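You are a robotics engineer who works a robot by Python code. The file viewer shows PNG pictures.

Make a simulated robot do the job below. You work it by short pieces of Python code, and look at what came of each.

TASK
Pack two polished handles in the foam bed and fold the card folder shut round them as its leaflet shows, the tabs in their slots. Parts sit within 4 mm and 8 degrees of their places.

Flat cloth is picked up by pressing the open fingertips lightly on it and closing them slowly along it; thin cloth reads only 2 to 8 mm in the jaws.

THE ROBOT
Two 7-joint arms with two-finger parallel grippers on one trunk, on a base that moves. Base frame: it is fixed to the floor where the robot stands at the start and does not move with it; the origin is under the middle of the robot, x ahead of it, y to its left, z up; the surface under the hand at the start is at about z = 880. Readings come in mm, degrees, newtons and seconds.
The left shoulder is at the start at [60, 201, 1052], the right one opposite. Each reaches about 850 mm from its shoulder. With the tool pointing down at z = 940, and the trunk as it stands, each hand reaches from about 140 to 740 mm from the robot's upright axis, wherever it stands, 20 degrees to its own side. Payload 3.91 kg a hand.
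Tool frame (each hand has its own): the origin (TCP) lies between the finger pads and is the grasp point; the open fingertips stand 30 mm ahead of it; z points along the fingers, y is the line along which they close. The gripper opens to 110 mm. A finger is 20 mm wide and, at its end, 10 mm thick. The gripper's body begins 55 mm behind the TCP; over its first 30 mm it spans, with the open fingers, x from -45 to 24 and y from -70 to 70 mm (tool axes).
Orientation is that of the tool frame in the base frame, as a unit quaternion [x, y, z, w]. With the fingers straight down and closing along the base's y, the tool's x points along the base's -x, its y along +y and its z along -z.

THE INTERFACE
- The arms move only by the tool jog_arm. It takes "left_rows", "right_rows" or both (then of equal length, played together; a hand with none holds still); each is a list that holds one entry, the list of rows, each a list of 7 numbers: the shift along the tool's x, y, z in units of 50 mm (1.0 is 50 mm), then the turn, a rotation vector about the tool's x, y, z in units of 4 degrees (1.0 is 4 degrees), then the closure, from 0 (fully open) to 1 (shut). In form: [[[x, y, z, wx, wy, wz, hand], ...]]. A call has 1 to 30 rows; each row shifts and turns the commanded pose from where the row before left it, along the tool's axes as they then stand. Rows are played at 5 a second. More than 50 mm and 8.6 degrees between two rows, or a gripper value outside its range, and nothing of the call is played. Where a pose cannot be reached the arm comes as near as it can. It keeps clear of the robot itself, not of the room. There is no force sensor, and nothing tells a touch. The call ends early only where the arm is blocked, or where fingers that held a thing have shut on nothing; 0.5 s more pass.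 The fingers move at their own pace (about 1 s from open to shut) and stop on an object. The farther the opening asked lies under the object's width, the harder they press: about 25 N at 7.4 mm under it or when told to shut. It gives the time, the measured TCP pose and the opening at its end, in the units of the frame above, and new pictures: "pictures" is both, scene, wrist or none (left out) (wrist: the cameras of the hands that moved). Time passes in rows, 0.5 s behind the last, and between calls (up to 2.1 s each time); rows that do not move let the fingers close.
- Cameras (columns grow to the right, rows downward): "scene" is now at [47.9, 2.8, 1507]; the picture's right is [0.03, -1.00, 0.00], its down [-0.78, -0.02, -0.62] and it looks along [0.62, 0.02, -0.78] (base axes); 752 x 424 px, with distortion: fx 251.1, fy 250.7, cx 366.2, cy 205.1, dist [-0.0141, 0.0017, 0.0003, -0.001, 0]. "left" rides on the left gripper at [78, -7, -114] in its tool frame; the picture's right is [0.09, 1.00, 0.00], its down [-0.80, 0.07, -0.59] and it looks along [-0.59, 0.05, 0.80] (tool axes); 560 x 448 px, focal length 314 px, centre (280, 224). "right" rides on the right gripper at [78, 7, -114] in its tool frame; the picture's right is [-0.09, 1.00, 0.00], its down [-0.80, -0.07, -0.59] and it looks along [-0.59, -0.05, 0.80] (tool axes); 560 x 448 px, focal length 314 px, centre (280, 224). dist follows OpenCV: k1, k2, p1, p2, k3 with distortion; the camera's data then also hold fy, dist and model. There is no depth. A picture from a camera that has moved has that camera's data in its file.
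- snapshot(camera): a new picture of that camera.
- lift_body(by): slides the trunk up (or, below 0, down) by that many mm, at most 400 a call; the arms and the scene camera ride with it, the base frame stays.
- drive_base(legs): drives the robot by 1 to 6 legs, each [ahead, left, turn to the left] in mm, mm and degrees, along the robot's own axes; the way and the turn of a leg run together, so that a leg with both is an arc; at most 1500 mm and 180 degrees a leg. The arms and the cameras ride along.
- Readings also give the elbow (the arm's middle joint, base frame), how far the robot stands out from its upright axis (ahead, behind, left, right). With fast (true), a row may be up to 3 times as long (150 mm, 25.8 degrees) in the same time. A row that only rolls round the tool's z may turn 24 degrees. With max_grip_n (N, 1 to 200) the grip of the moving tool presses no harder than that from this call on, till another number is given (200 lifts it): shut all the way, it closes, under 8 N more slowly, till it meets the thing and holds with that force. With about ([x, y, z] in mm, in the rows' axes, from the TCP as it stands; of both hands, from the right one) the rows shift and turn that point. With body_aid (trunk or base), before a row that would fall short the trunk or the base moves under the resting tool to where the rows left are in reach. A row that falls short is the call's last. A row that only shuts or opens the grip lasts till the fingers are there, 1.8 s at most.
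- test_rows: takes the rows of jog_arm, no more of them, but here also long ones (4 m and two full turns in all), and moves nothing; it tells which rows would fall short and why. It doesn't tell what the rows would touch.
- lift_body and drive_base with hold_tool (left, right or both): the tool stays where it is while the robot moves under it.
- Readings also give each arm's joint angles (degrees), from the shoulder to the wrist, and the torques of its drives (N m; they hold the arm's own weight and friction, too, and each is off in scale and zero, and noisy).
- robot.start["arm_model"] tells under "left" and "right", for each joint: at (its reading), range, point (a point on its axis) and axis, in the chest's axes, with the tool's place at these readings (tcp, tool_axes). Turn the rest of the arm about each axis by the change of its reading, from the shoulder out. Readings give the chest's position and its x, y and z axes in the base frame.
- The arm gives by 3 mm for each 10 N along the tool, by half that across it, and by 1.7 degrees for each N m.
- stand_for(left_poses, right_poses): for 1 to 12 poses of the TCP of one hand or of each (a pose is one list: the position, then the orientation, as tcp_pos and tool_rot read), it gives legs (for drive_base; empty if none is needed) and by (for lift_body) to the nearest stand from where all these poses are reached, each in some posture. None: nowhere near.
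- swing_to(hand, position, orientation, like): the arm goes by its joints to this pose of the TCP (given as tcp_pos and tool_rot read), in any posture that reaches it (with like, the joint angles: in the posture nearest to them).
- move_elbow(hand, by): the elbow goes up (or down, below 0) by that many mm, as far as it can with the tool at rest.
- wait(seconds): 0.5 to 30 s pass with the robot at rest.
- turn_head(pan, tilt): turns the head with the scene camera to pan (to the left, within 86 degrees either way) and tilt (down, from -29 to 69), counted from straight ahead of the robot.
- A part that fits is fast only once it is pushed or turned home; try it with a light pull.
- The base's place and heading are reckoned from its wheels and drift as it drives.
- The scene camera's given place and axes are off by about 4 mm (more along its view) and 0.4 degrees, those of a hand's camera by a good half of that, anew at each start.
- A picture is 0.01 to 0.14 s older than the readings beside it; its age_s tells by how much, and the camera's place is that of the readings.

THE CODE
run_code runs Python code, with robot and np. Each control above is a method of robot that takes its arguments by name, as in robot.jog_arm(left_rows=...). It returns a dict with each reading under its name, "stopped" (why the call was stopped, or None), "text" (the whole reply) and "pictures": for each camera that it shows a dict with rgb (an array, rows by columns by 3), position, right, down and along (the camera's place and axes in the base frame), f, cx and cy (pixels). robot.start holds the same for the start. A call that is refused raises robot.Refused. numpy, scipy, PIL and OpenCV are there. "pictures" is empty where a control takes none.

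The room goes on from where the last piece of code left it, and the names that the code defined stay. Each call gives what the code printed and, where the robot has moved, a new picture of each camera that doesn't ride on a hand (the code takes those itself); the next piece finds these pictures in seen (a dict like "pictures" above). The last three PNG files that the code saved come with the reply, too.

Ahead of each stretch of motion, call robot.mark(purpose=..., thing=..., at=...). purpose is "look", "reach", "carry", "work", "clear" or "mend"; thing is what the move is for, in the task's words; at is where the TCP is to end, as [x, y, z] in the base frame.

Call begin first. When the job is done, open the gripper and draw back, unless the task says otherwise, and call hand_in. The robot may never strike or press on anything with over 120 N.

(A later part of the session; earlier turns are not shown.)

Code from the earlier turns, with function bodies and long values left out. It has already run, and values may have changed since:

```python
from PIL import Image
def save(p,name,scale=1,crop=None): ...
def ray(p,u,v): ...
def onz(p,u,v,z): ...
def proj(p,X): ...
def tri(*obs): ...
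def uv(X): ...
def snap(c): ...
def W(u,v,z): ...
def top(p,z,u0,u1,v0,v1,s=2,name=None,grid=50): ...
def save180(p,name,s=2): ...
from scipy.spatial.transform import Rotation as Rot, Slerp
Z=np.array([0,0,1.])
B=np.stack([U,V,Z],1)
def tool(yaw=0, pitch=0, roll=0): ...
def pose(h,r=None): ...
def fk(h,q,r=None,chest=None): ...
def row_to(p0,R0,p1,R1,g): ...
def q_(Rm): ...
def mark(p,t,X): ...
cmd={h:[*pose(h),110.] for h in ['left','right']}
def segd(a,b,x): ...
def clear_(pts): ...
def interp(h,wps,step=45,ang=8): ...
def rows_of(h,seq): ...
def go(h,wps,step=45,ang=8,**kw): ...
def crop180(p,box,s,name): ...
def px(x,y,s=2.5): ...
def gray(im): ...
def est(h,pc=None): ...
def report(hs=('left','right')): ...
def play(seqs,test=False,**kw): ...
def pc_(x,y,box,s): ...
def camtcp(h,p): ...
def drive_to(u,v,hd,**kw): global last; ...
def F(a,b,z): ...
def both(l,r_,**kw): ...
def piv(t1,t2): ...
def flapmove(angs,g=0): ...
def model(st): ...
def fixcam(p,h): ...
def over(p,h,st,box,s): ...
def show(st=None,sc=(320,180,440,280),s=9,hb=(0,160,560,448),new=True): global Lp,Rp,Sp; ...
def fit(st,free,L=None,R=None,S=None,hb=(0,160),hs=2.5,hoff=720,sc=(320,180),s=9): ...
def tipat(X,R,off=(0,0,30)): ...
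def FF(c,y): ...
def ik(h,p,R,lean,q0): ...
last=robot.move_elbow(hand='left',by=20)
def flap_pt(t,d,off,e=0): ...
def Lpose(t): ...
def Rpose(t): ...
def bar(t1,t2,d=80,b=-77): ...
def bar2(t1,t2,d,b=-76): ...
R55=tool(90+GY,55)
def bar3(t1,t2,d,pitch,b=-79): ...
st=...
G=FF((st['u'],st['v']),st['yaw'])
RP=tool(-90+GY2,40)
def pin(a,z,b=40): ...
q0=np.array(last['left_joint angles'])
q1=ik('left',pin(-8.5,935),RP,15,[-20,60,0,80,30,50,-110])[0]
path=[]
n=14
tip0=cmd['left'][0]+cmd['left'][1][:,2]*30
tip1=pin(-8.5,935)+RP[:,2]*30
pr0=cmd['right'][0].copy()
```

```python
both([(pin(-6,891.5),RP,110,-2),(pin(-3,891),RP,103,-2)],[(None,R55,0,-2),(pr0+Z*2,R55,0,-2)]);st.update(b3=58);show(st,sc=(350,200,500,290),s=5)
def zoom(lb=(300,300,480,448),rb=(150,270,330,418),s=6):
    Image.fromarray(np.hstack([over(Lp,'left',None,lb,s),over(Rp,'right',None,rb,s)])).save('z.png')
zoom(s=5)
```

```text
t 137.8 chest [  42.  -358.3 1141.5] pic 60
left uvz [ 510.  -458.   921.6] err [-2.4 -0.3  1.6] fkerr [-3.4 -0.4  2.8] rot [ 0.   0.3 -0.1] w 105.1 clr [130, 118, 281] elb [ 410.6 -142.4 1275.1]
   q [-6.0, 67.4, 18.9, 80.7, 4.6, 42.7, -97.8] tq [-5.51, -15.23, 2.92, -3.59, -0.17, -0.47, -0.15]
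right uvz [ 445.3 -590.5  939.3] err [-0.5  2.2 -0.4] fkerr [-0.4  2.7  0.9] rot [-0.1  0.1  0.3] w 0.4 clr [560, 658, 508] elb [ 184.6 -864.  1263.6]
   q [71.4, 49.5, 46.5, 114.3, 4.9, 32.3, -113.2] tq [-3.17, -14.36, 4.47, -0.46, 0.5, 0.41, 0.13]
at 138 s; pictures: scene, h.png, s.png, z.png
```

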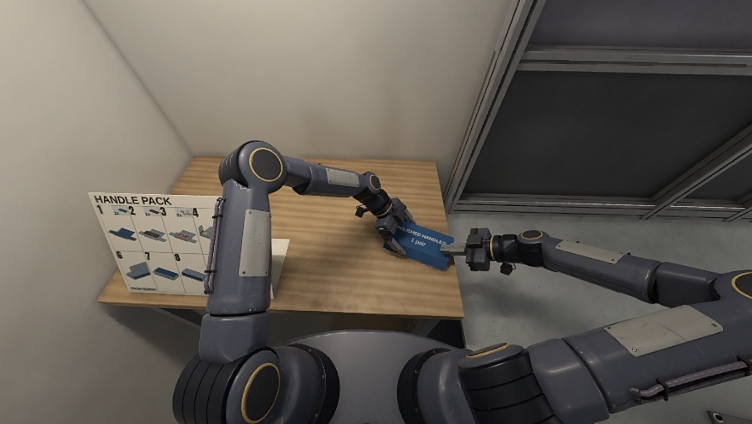

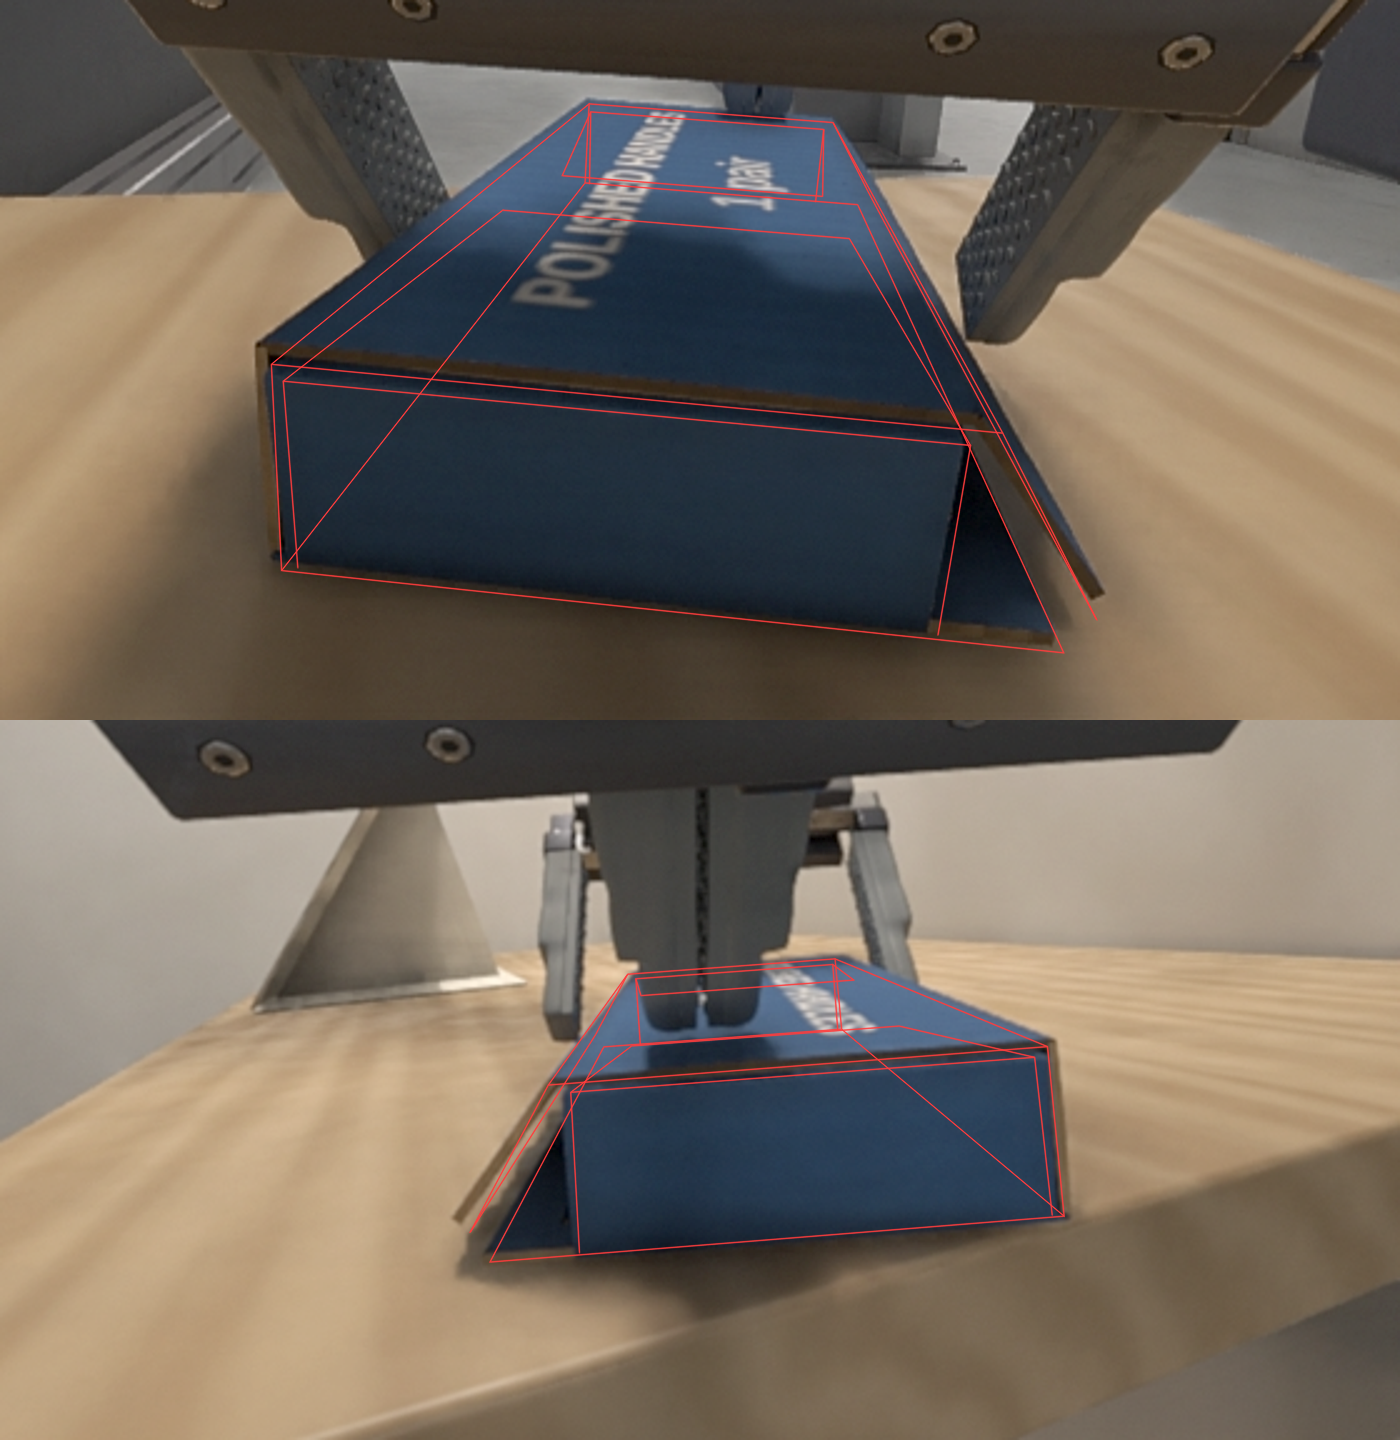

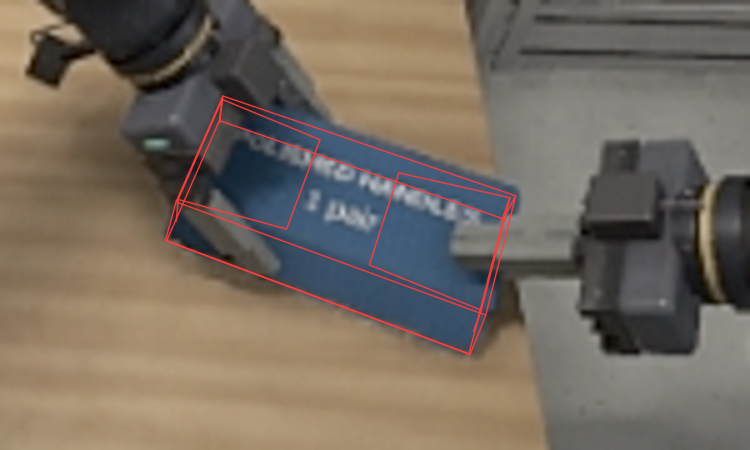

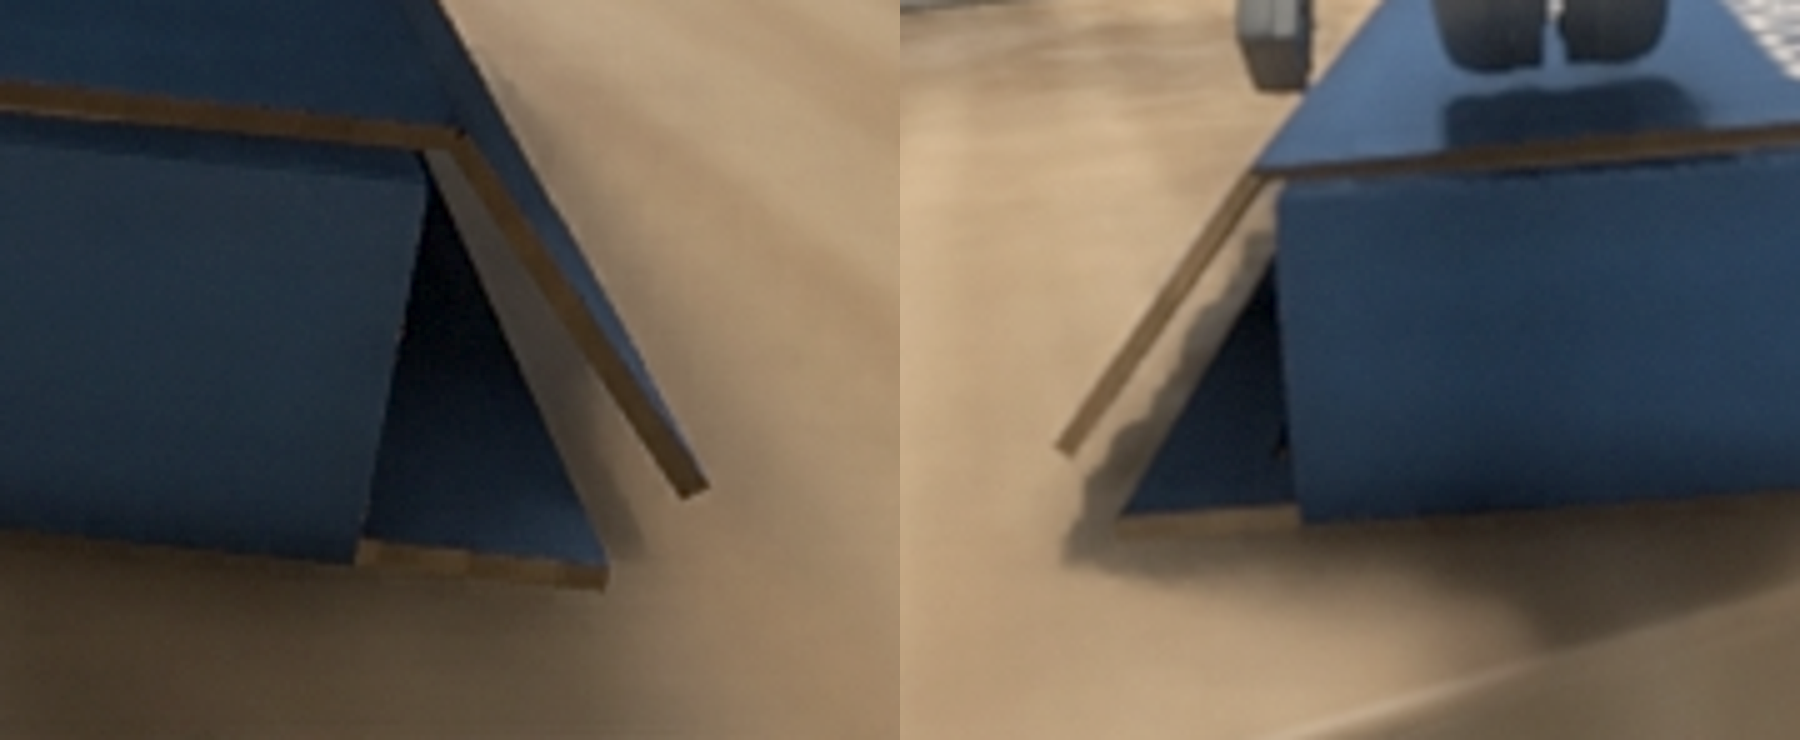

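```python
go('left',[(pin(0,892),RP,95,-3)]);st.update(b3=72);show(st,sc=(350,200,500,290),s=3);zoom(s=5)
```

```text
t 139.3 chest [  42.4 -358.3 1141.6] pic 61
left uvz [ 512.1 -459.2  922.7] err [-3.1 -0.4  1.6] fkerr [-2.5  0.2  2. ] rot [0.1 0.3 0.2] w 97.9 clr [130, 118, 282] elb [ 411.2 -143.2 1274.7]
   q [-6.1, 67.5, 18.8, 80.2, 4.6, 42.7, -97.4] tq [-6.75, -17.19, 4.47, -3.0, 0.42, 0.13, -0.09]
at 139 s; pictures: scene, h.png, s.png, z.png
```

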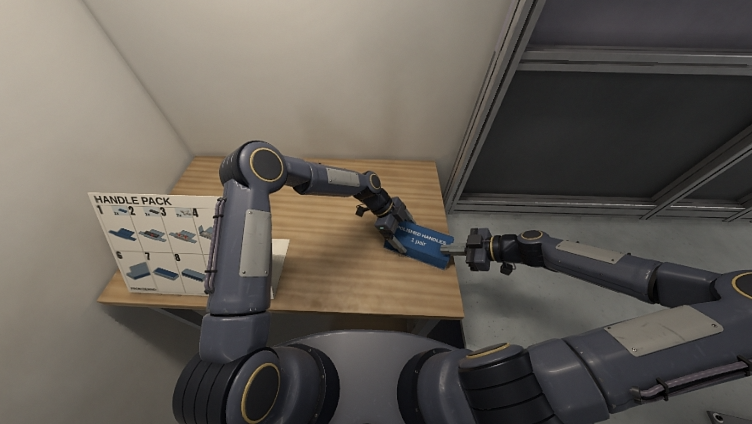

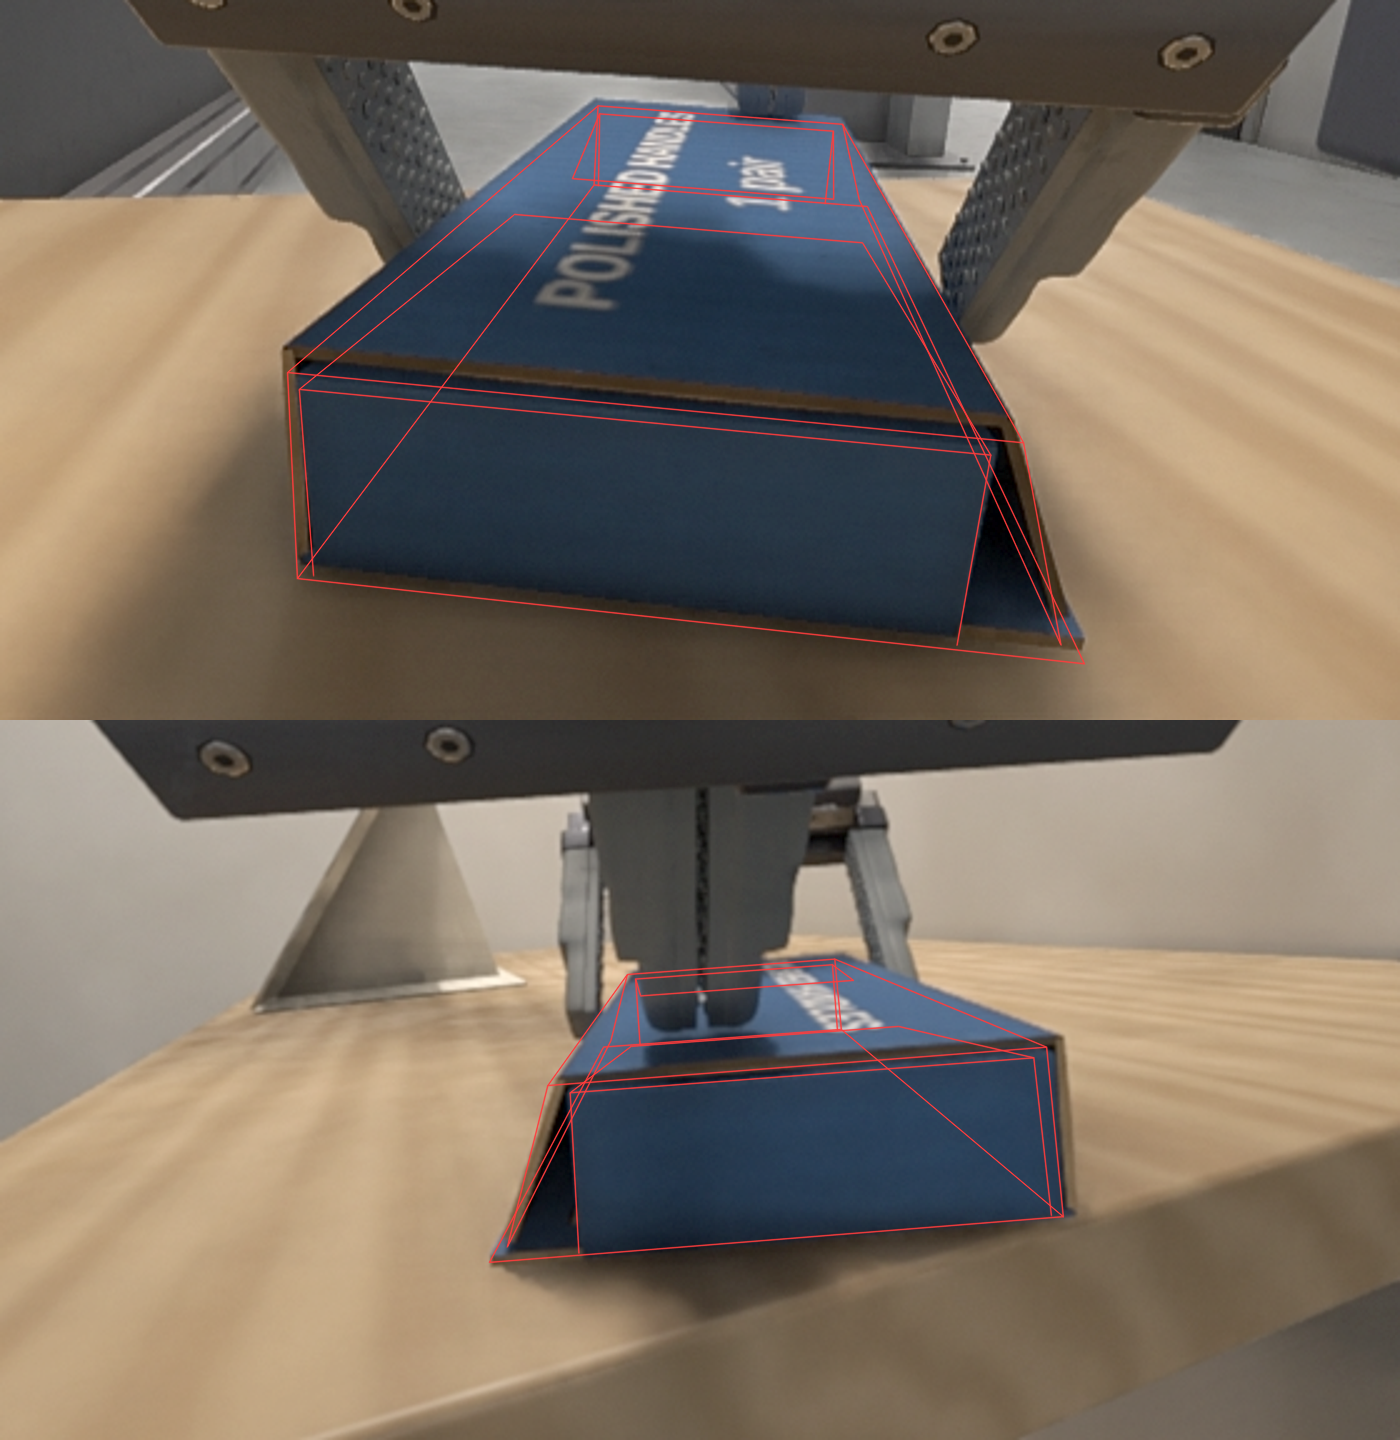

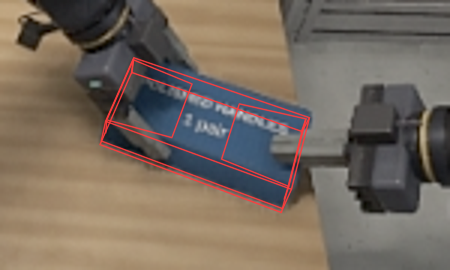

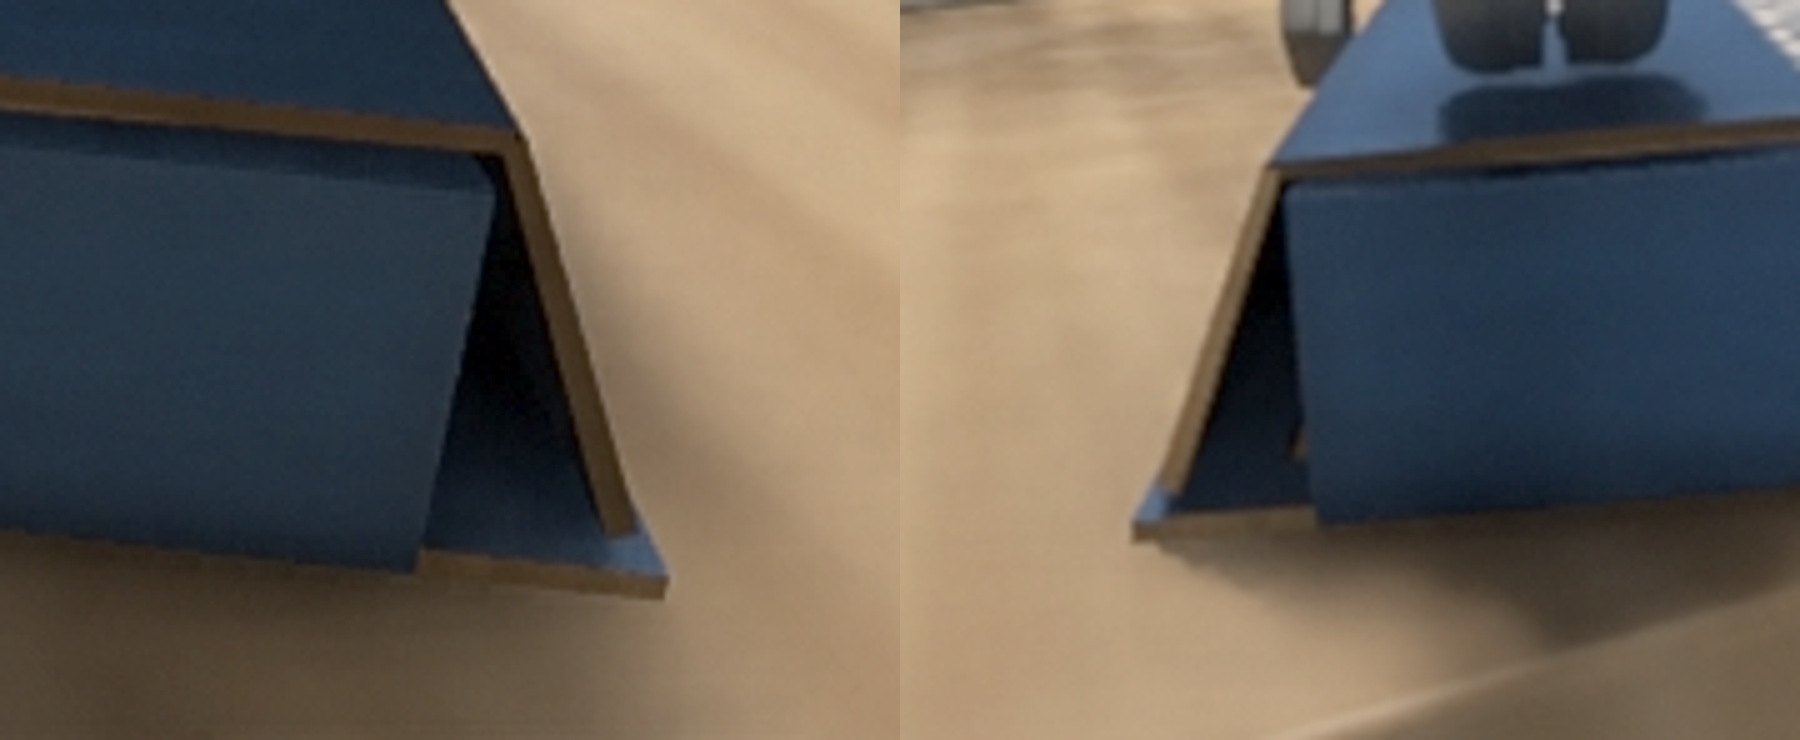

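```python
go('left',[(pin(2.5,892),RP,85,-4)]);st.update(b3=90);show(st,sc=(350,200,500,290),s=6);zoom(s=5)
```

```text
t 140.8 chest [  41.9 -358.2 1141.6] pic 62
left uvz [ 515.  -460.1  922. ] err [-2.5 -0.4  0.9] fkerr [-2.1 -0.6  2.2] rot [ 0.1  0.3 -0. ] w 90.6 clr [129, 118, 285] elb [ 411.7 -144.6 1272.5]
   q [-6.2, 68.0, 18.9, 79.1, 4.5, 43.4, -97.5] tq [-5.87, -16.53, 3.49, -3.48, 0.21, -0.28, 0.01]
at 141 s; pictures: scene, h.png, s.png, z.png
```

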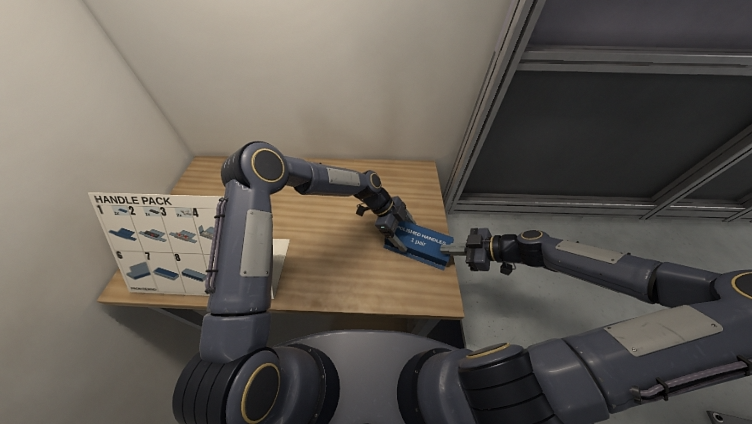

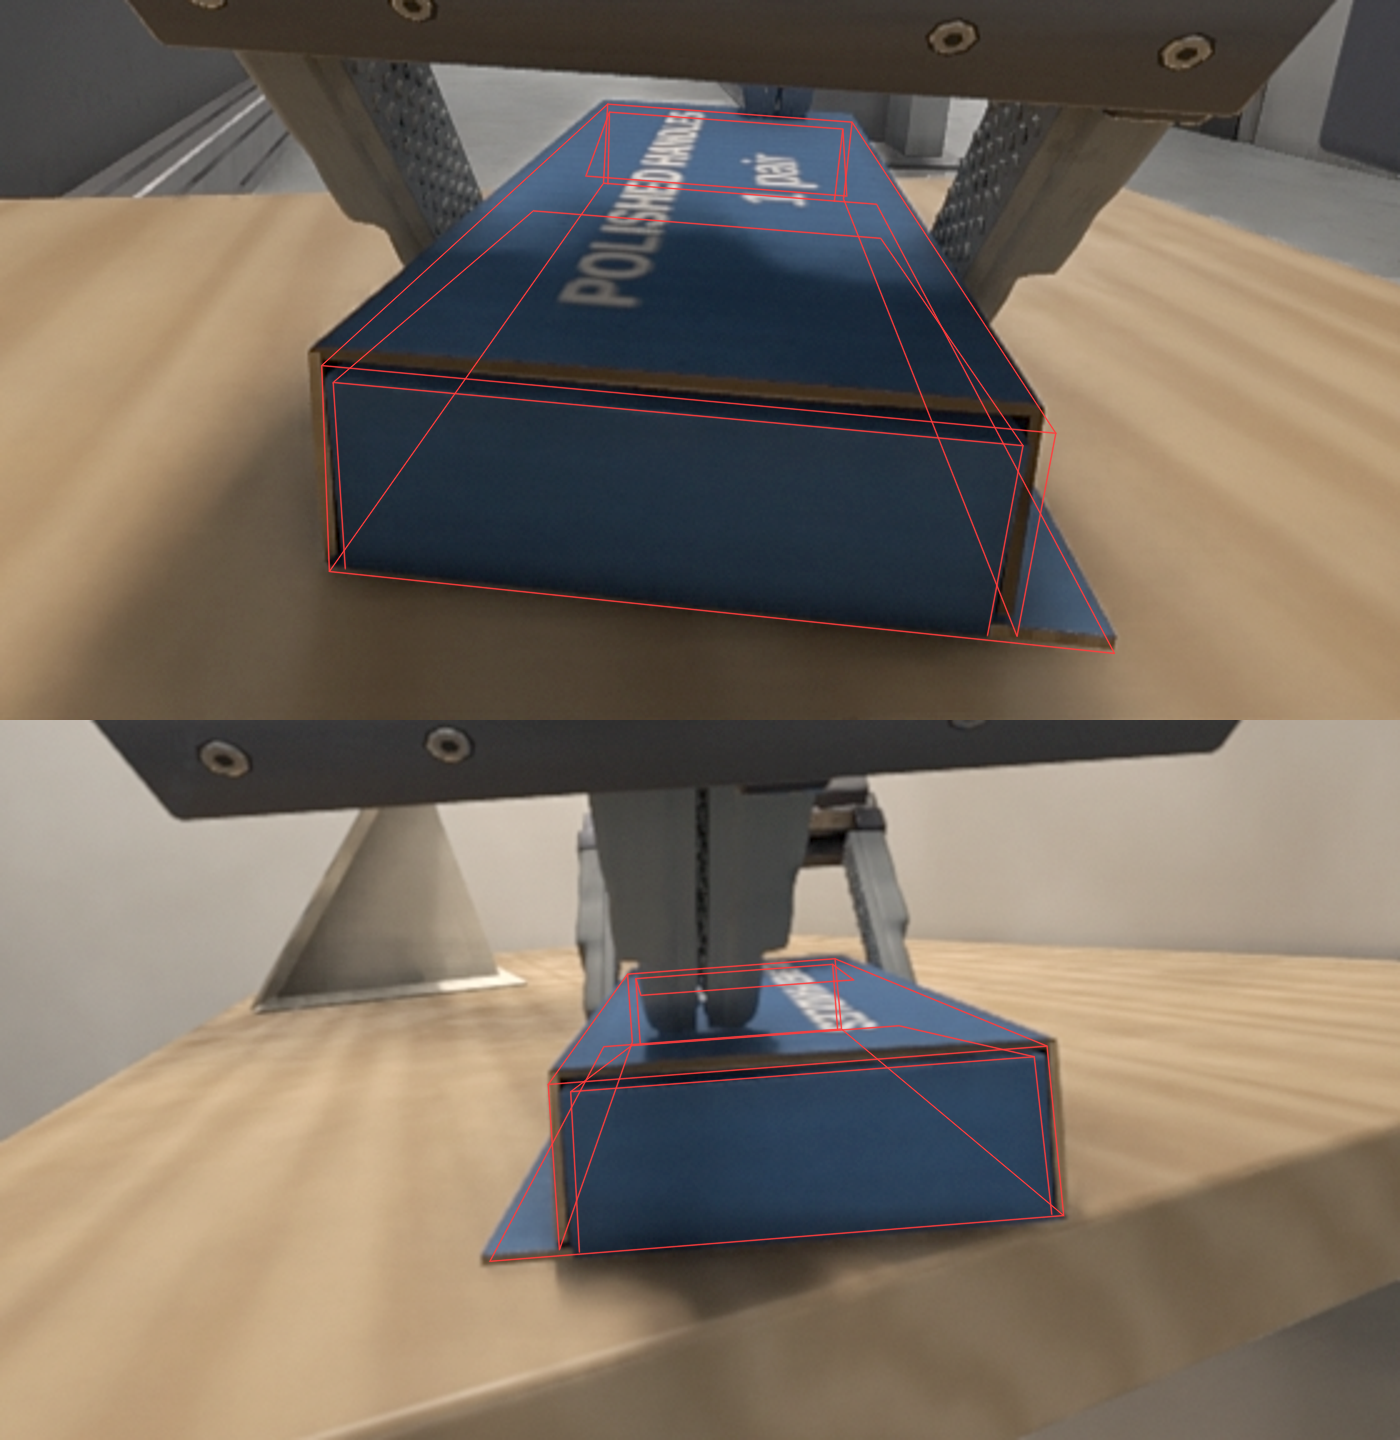

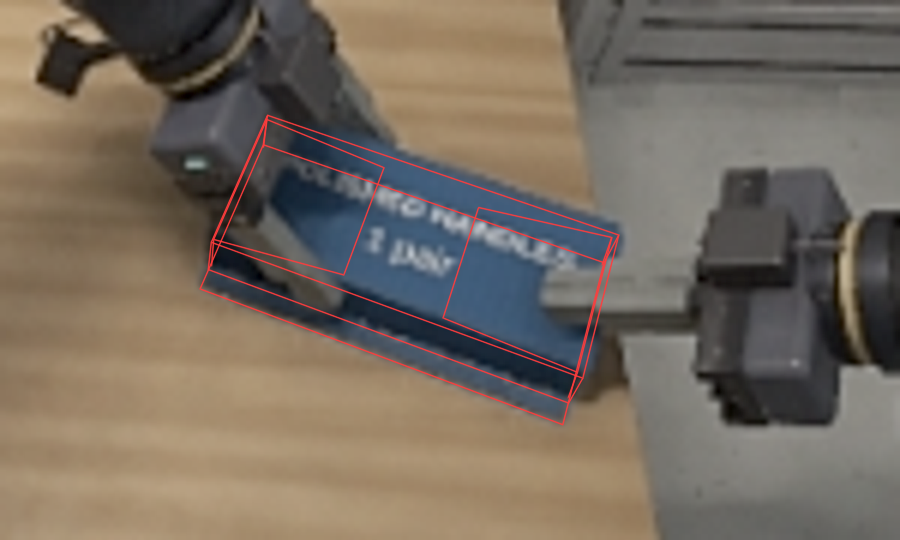

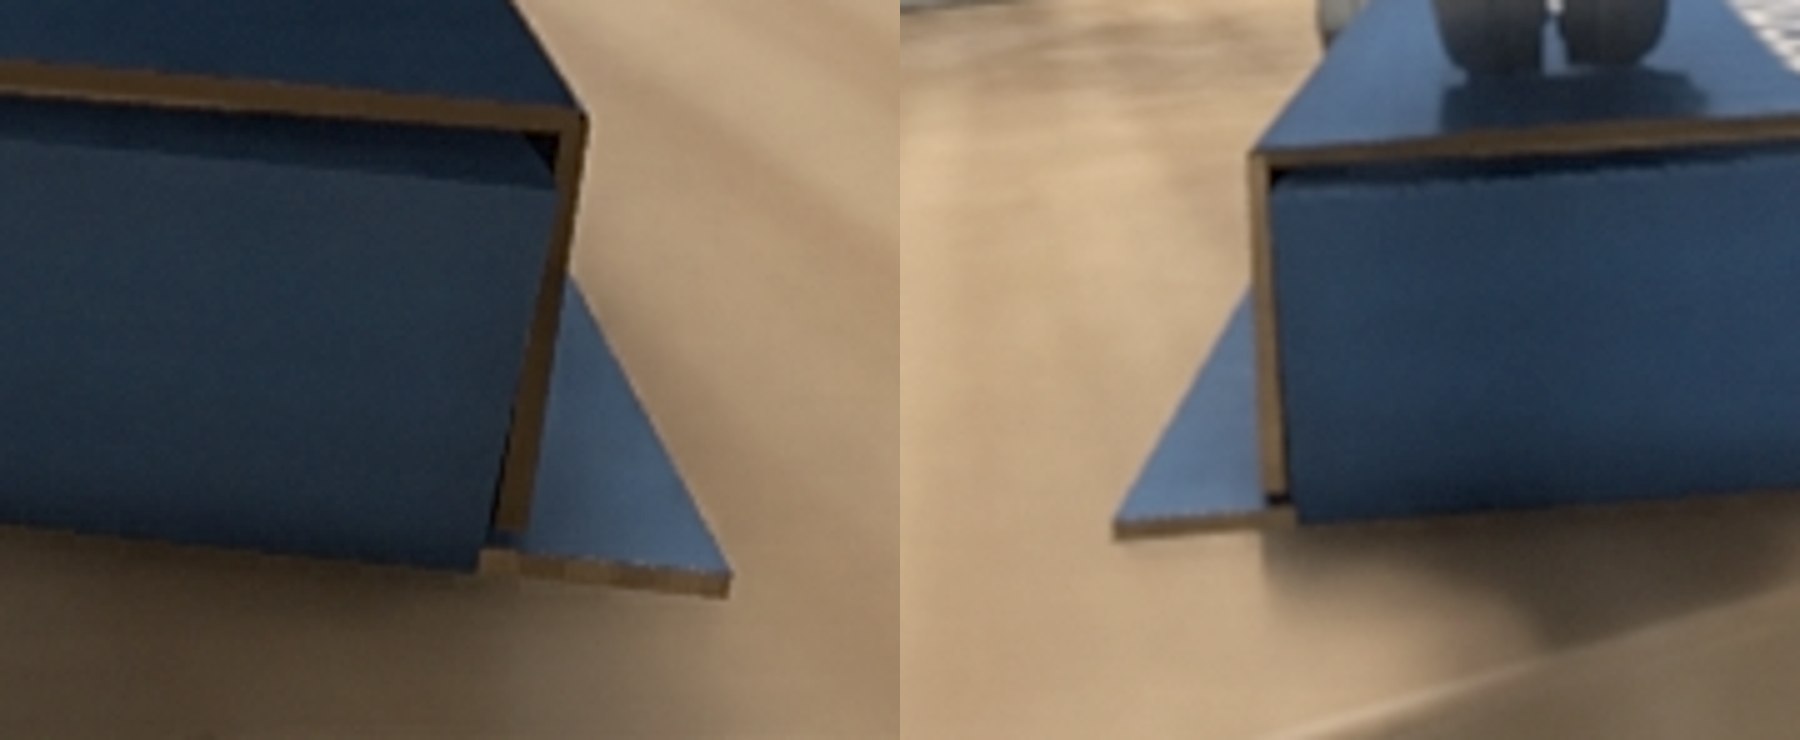

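```python
print(cmd)
print(pr0)
show(None)
zoom()
```

```text
{'left': [array([ 592.6, -357.7,  921.1]), array([[ 0.1,  1. , -0.1],
       [ 0.8, -0.2, -0.6],
       [-0.6,  0. , -0.8]]), 85.0], 'right': [array([ 546.4, -501.5,  939.6]), array([[-0.1, -1. ,  0.1],
       [-0.6,  0.2,  0.8],
       [-0.8,  0. , -0.6]]), 0.0]}
[ 546.4 -501.5  937.6]
at 141 s; pictures: h.png, s.png
```

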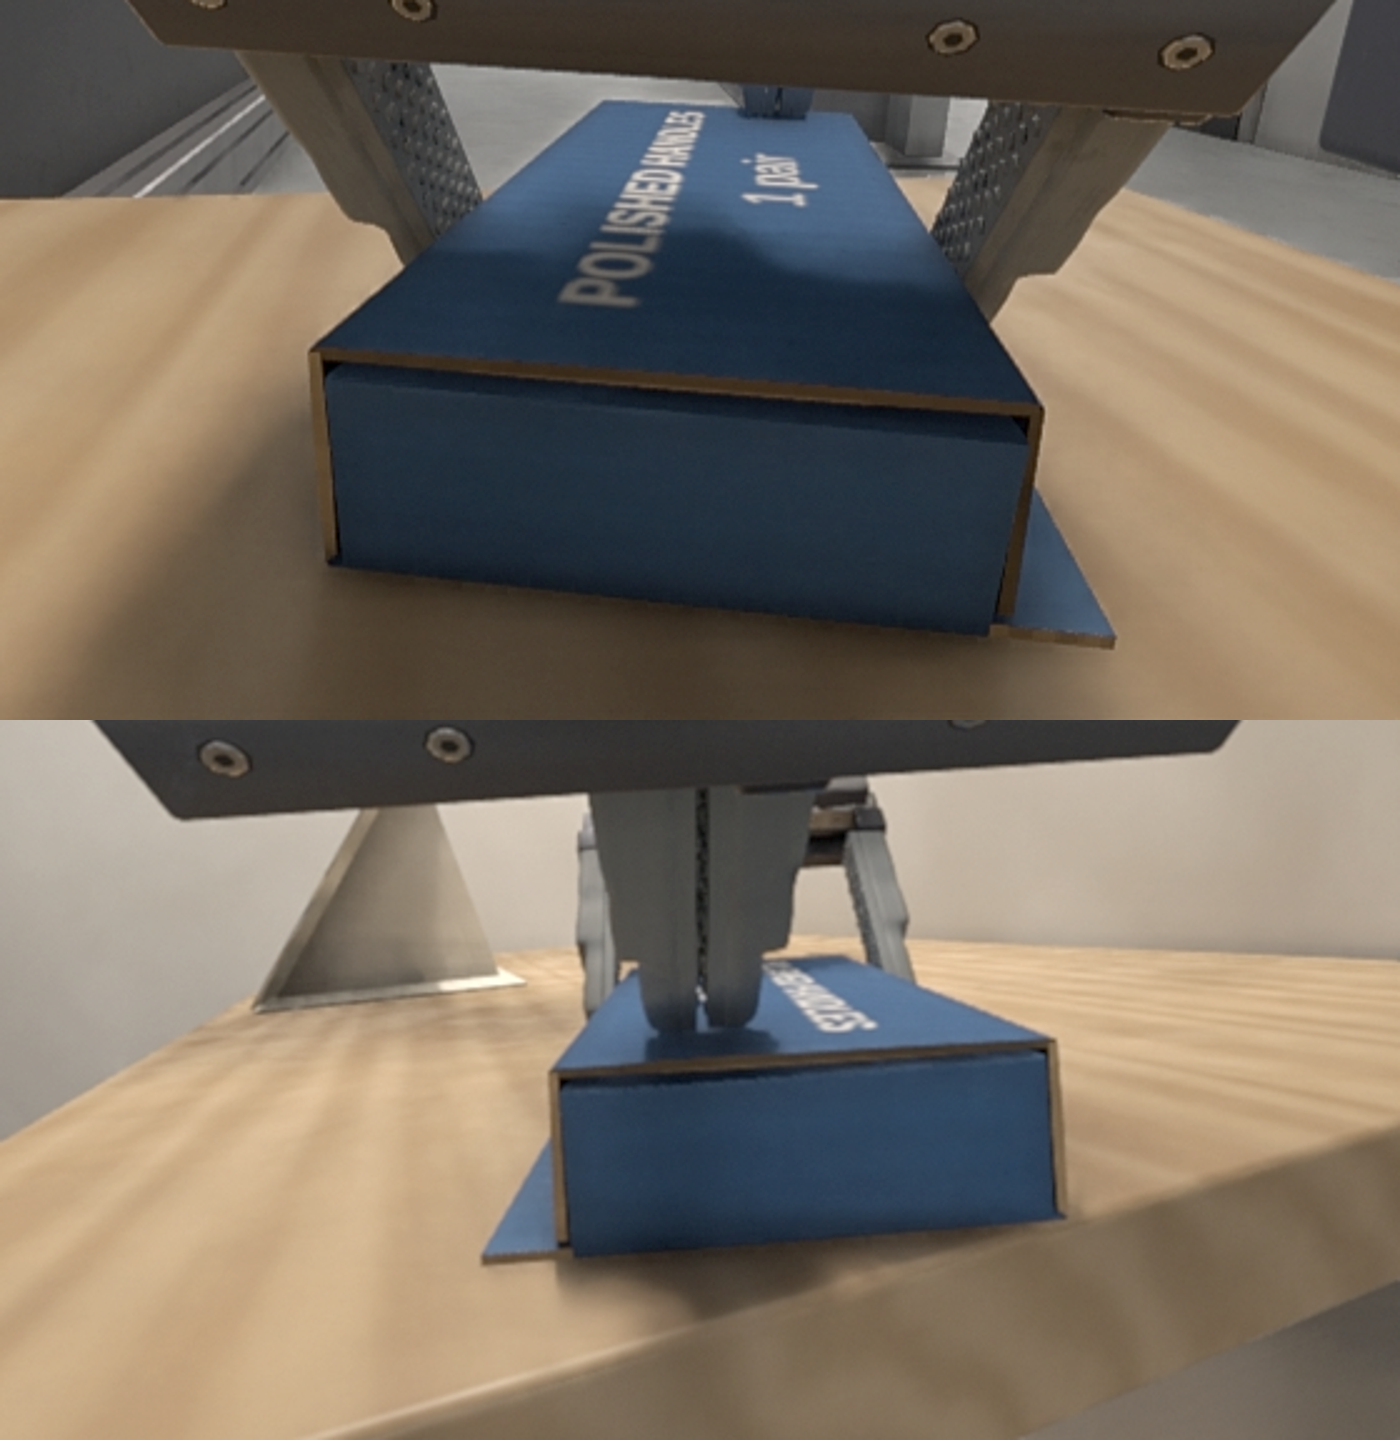

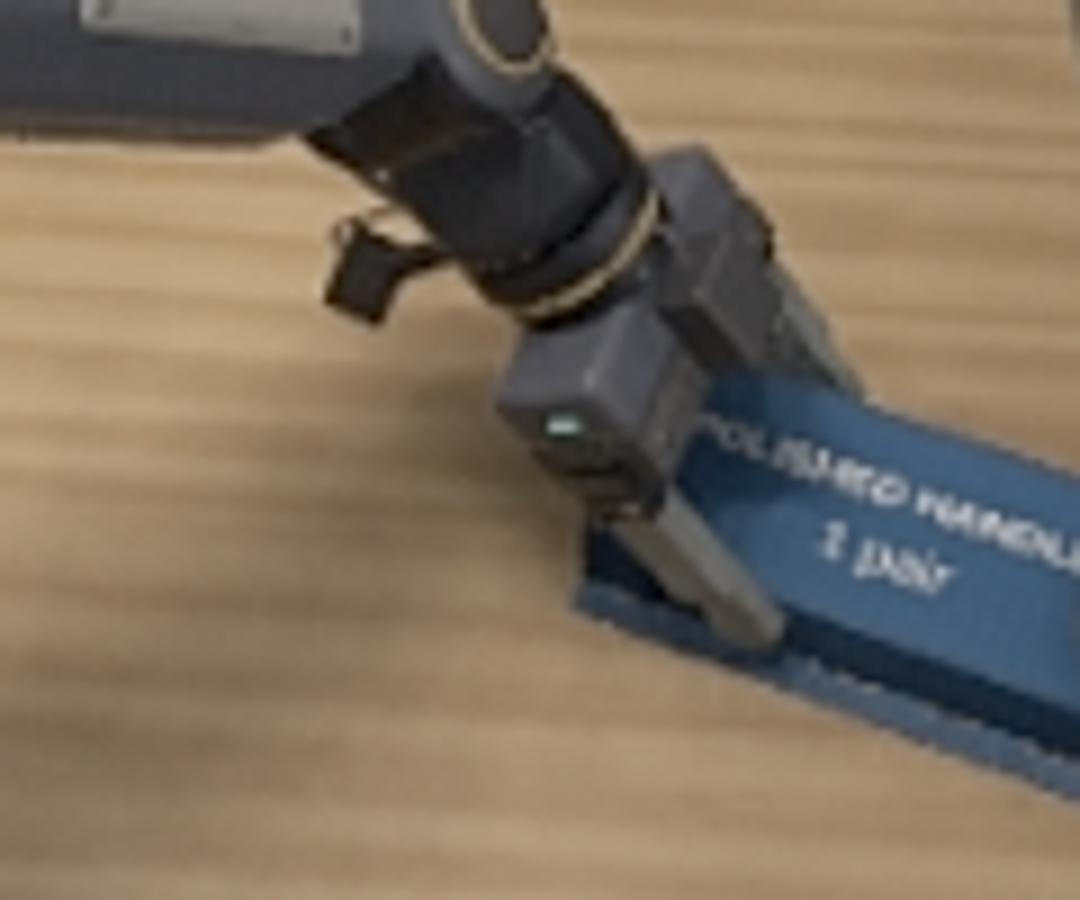

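```python
zoom(lb=(360,300,470,440),rb=(175,280,285,420),s=7)
Image.fromarray(over(Sp,'scene',None,(370,210,490,300),10)).save('s.png')
import os; print(os.getcwd(), os.listdir('.'))
```

```text
/workdir/runs/start0 ['now.json', '.link', 'r.png', 't.png', 't0.png', '.new', '.mark', 'h0.png', 's.png', 'h.png', '.shown', 's2.png', 's1.png', 'l.png', 'z.png', 't2.png', 'printed.txt', 'pics', 'r0.png']
at 141 s; pictures: z.png, s.png
```

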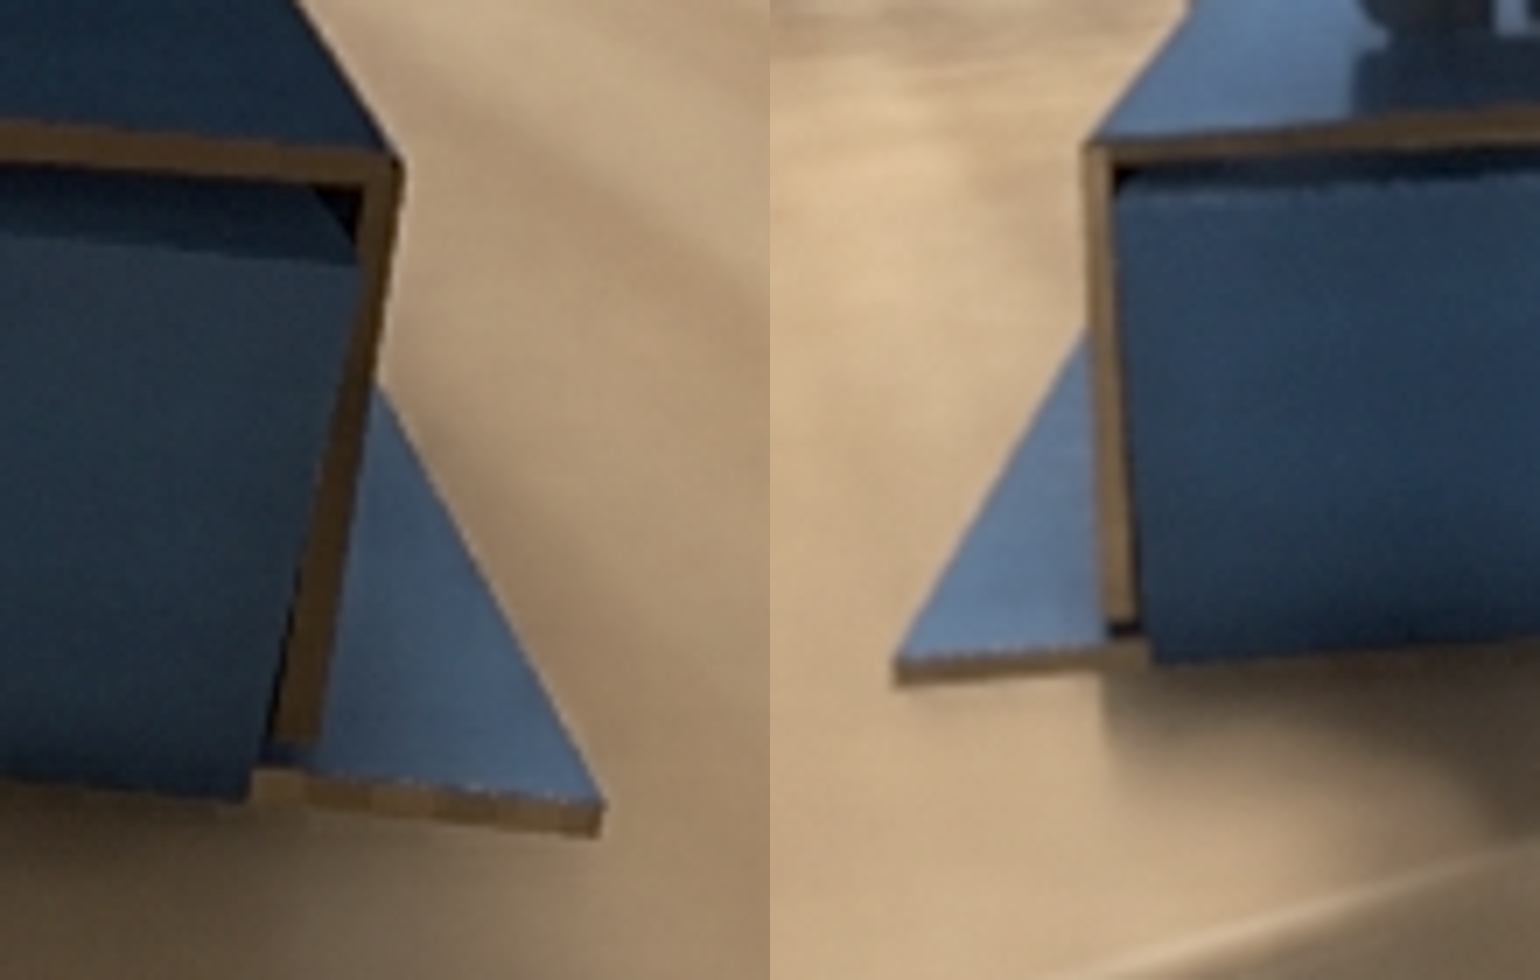

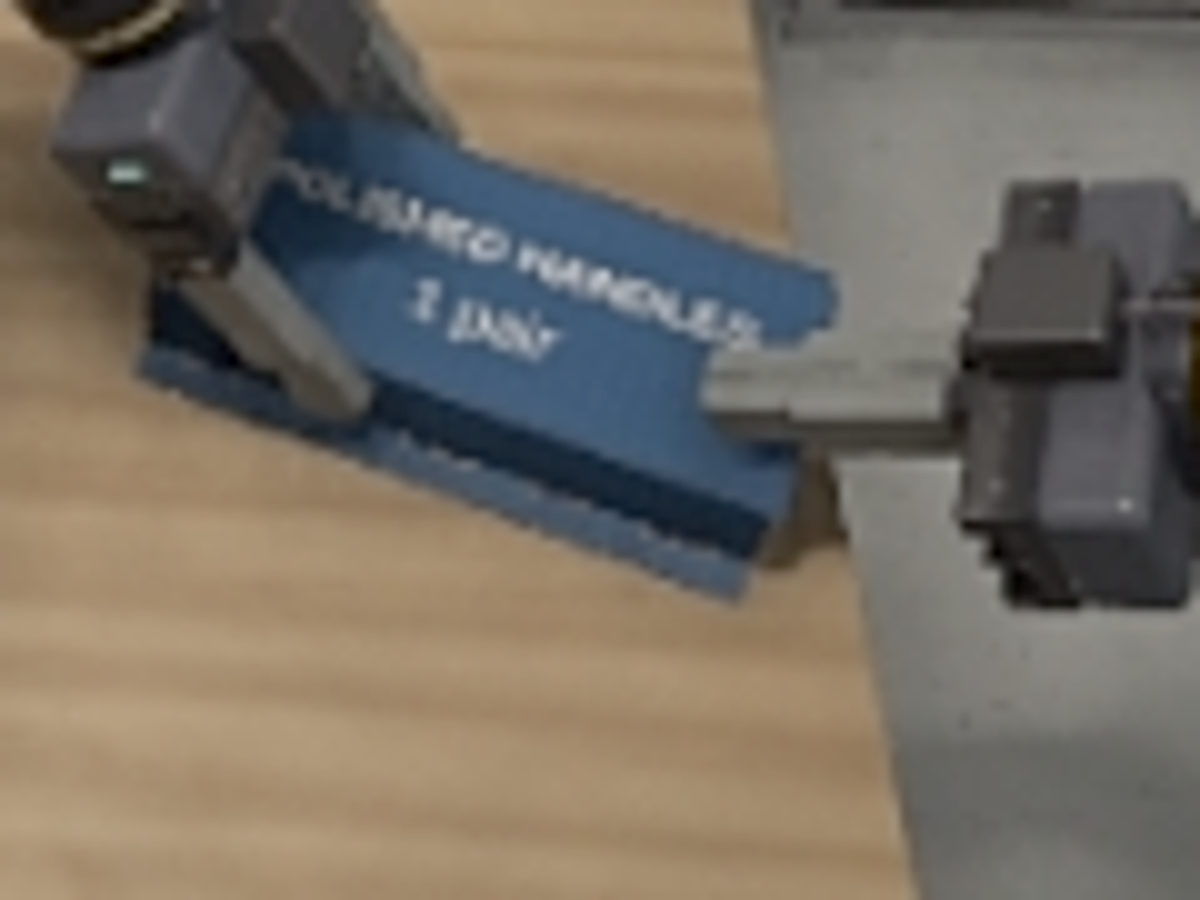

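```python
A=G(1,0,0)-G(0,0,0); B=G(0,1,0)-G(0,0,0)
L_before,R_before=Lp,Rp
tq0={k:v for k,v in last.items() if 'torq' in k or 'tcp' in k}
pr1=pr0-A*12+B*6
mark('work','tabs into their slots',pr1-Z*5.5)
both([(None,None,None,-1),(pin(2.5,889),RP,85,-4)],[(pr1+Z*2,R55,0,-1),(pr1-Z*5.5,R55,0,-4)])
print(last['text'])
show(None,sc=(370,210,490,300),s=10)
zoom(lb=(360,300,470,440),rb=(190,280,300,420),s=7)
```

```text
t 142.2 chest [  39.5 -358.6 1142.5] pic 63
left uvz [ 514.8 -460.   921.7] err [-2.7 -0.3  3.6] fkerr [-3.3 -0.9  5. ] rot 0.017972361988081442 w 90.6 clr [129, 118, 284] elb [ 409.9 -144.5 1271.9]
   q [-6.0, 68.3, 19.0, 78.9, 4.4, 43.3, -97.8] tq [-4.08, -13.99, 1.46, -2.65, -0.56, -0.65, -0.16]
right uvz [ 435.9 -580.6  938.4] err [-0.9  2.   6.2] fkerr [-2.9  0.8  6.5] rot -0.18228700186829924 w 0.4 clr [562, 652, 499] elb [ 178.7 -867.3 1259.6]
   q [72.4, 50.4, 46.8, 116.4, 4.8, 30.5, -114.2] tq [-0.53, -11.24, -0.67, -1.04, -1.21, -1.02, 0.03]
time: 142.2
left_tcp_pos: [589.7, -358.6, 921.8]
left_tool_rot: [0.725, 0.597, -0.265, 0.218]
left_width: 90.6
left_joint angles: [-6.0, 68.3, 19.0, 78.9, 4.4, 43.3, -97.8]
left_joint torques: [-4.08, -13.99, 1.46, -2.65, -0.56, -0.65, -0.16]
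left_elbow: [430.8, -69.3, 1269.6]
right_tcp_pos: [533.5, -491.4, 938.6]
right_tool_rot: [-0.575, 0.672, 0.302, 0.356]
right_width: 0.4
right_joint angles: [72.4, 50.4, 46.8, 116.4, 4.8, 30.5, -114.2]
right_joint torques: [-0.53, -11.24, -0.67, -1.04, -1.21, -1.02, 0.03]
right_elbow: [337.3, -814.5, 1259.9]
left joints allow a turn about the tool's z of: [110.0, -300.0]
right joints allow a turn about the tool's z of: [340.0, -120.0]
trunk travel left (down, up): [-586.0, 4.0]
robot x, y, heading: [106.1, -344.9, 10.7]
stands out: [575.0, 287.0, 287.0, 587.0]
chest position: [104.2, -345.4, 1142.5]
chest axes: [[0.9827, 0.1853, -0.0004], [-0.1853, 0.9827, 0.0006], [0.0005, -0.0005, 1.0]]
head pan, tilt: [1.7, 51.5]
at 142 s; pictures: scene, h.png, s.png, z.png
```

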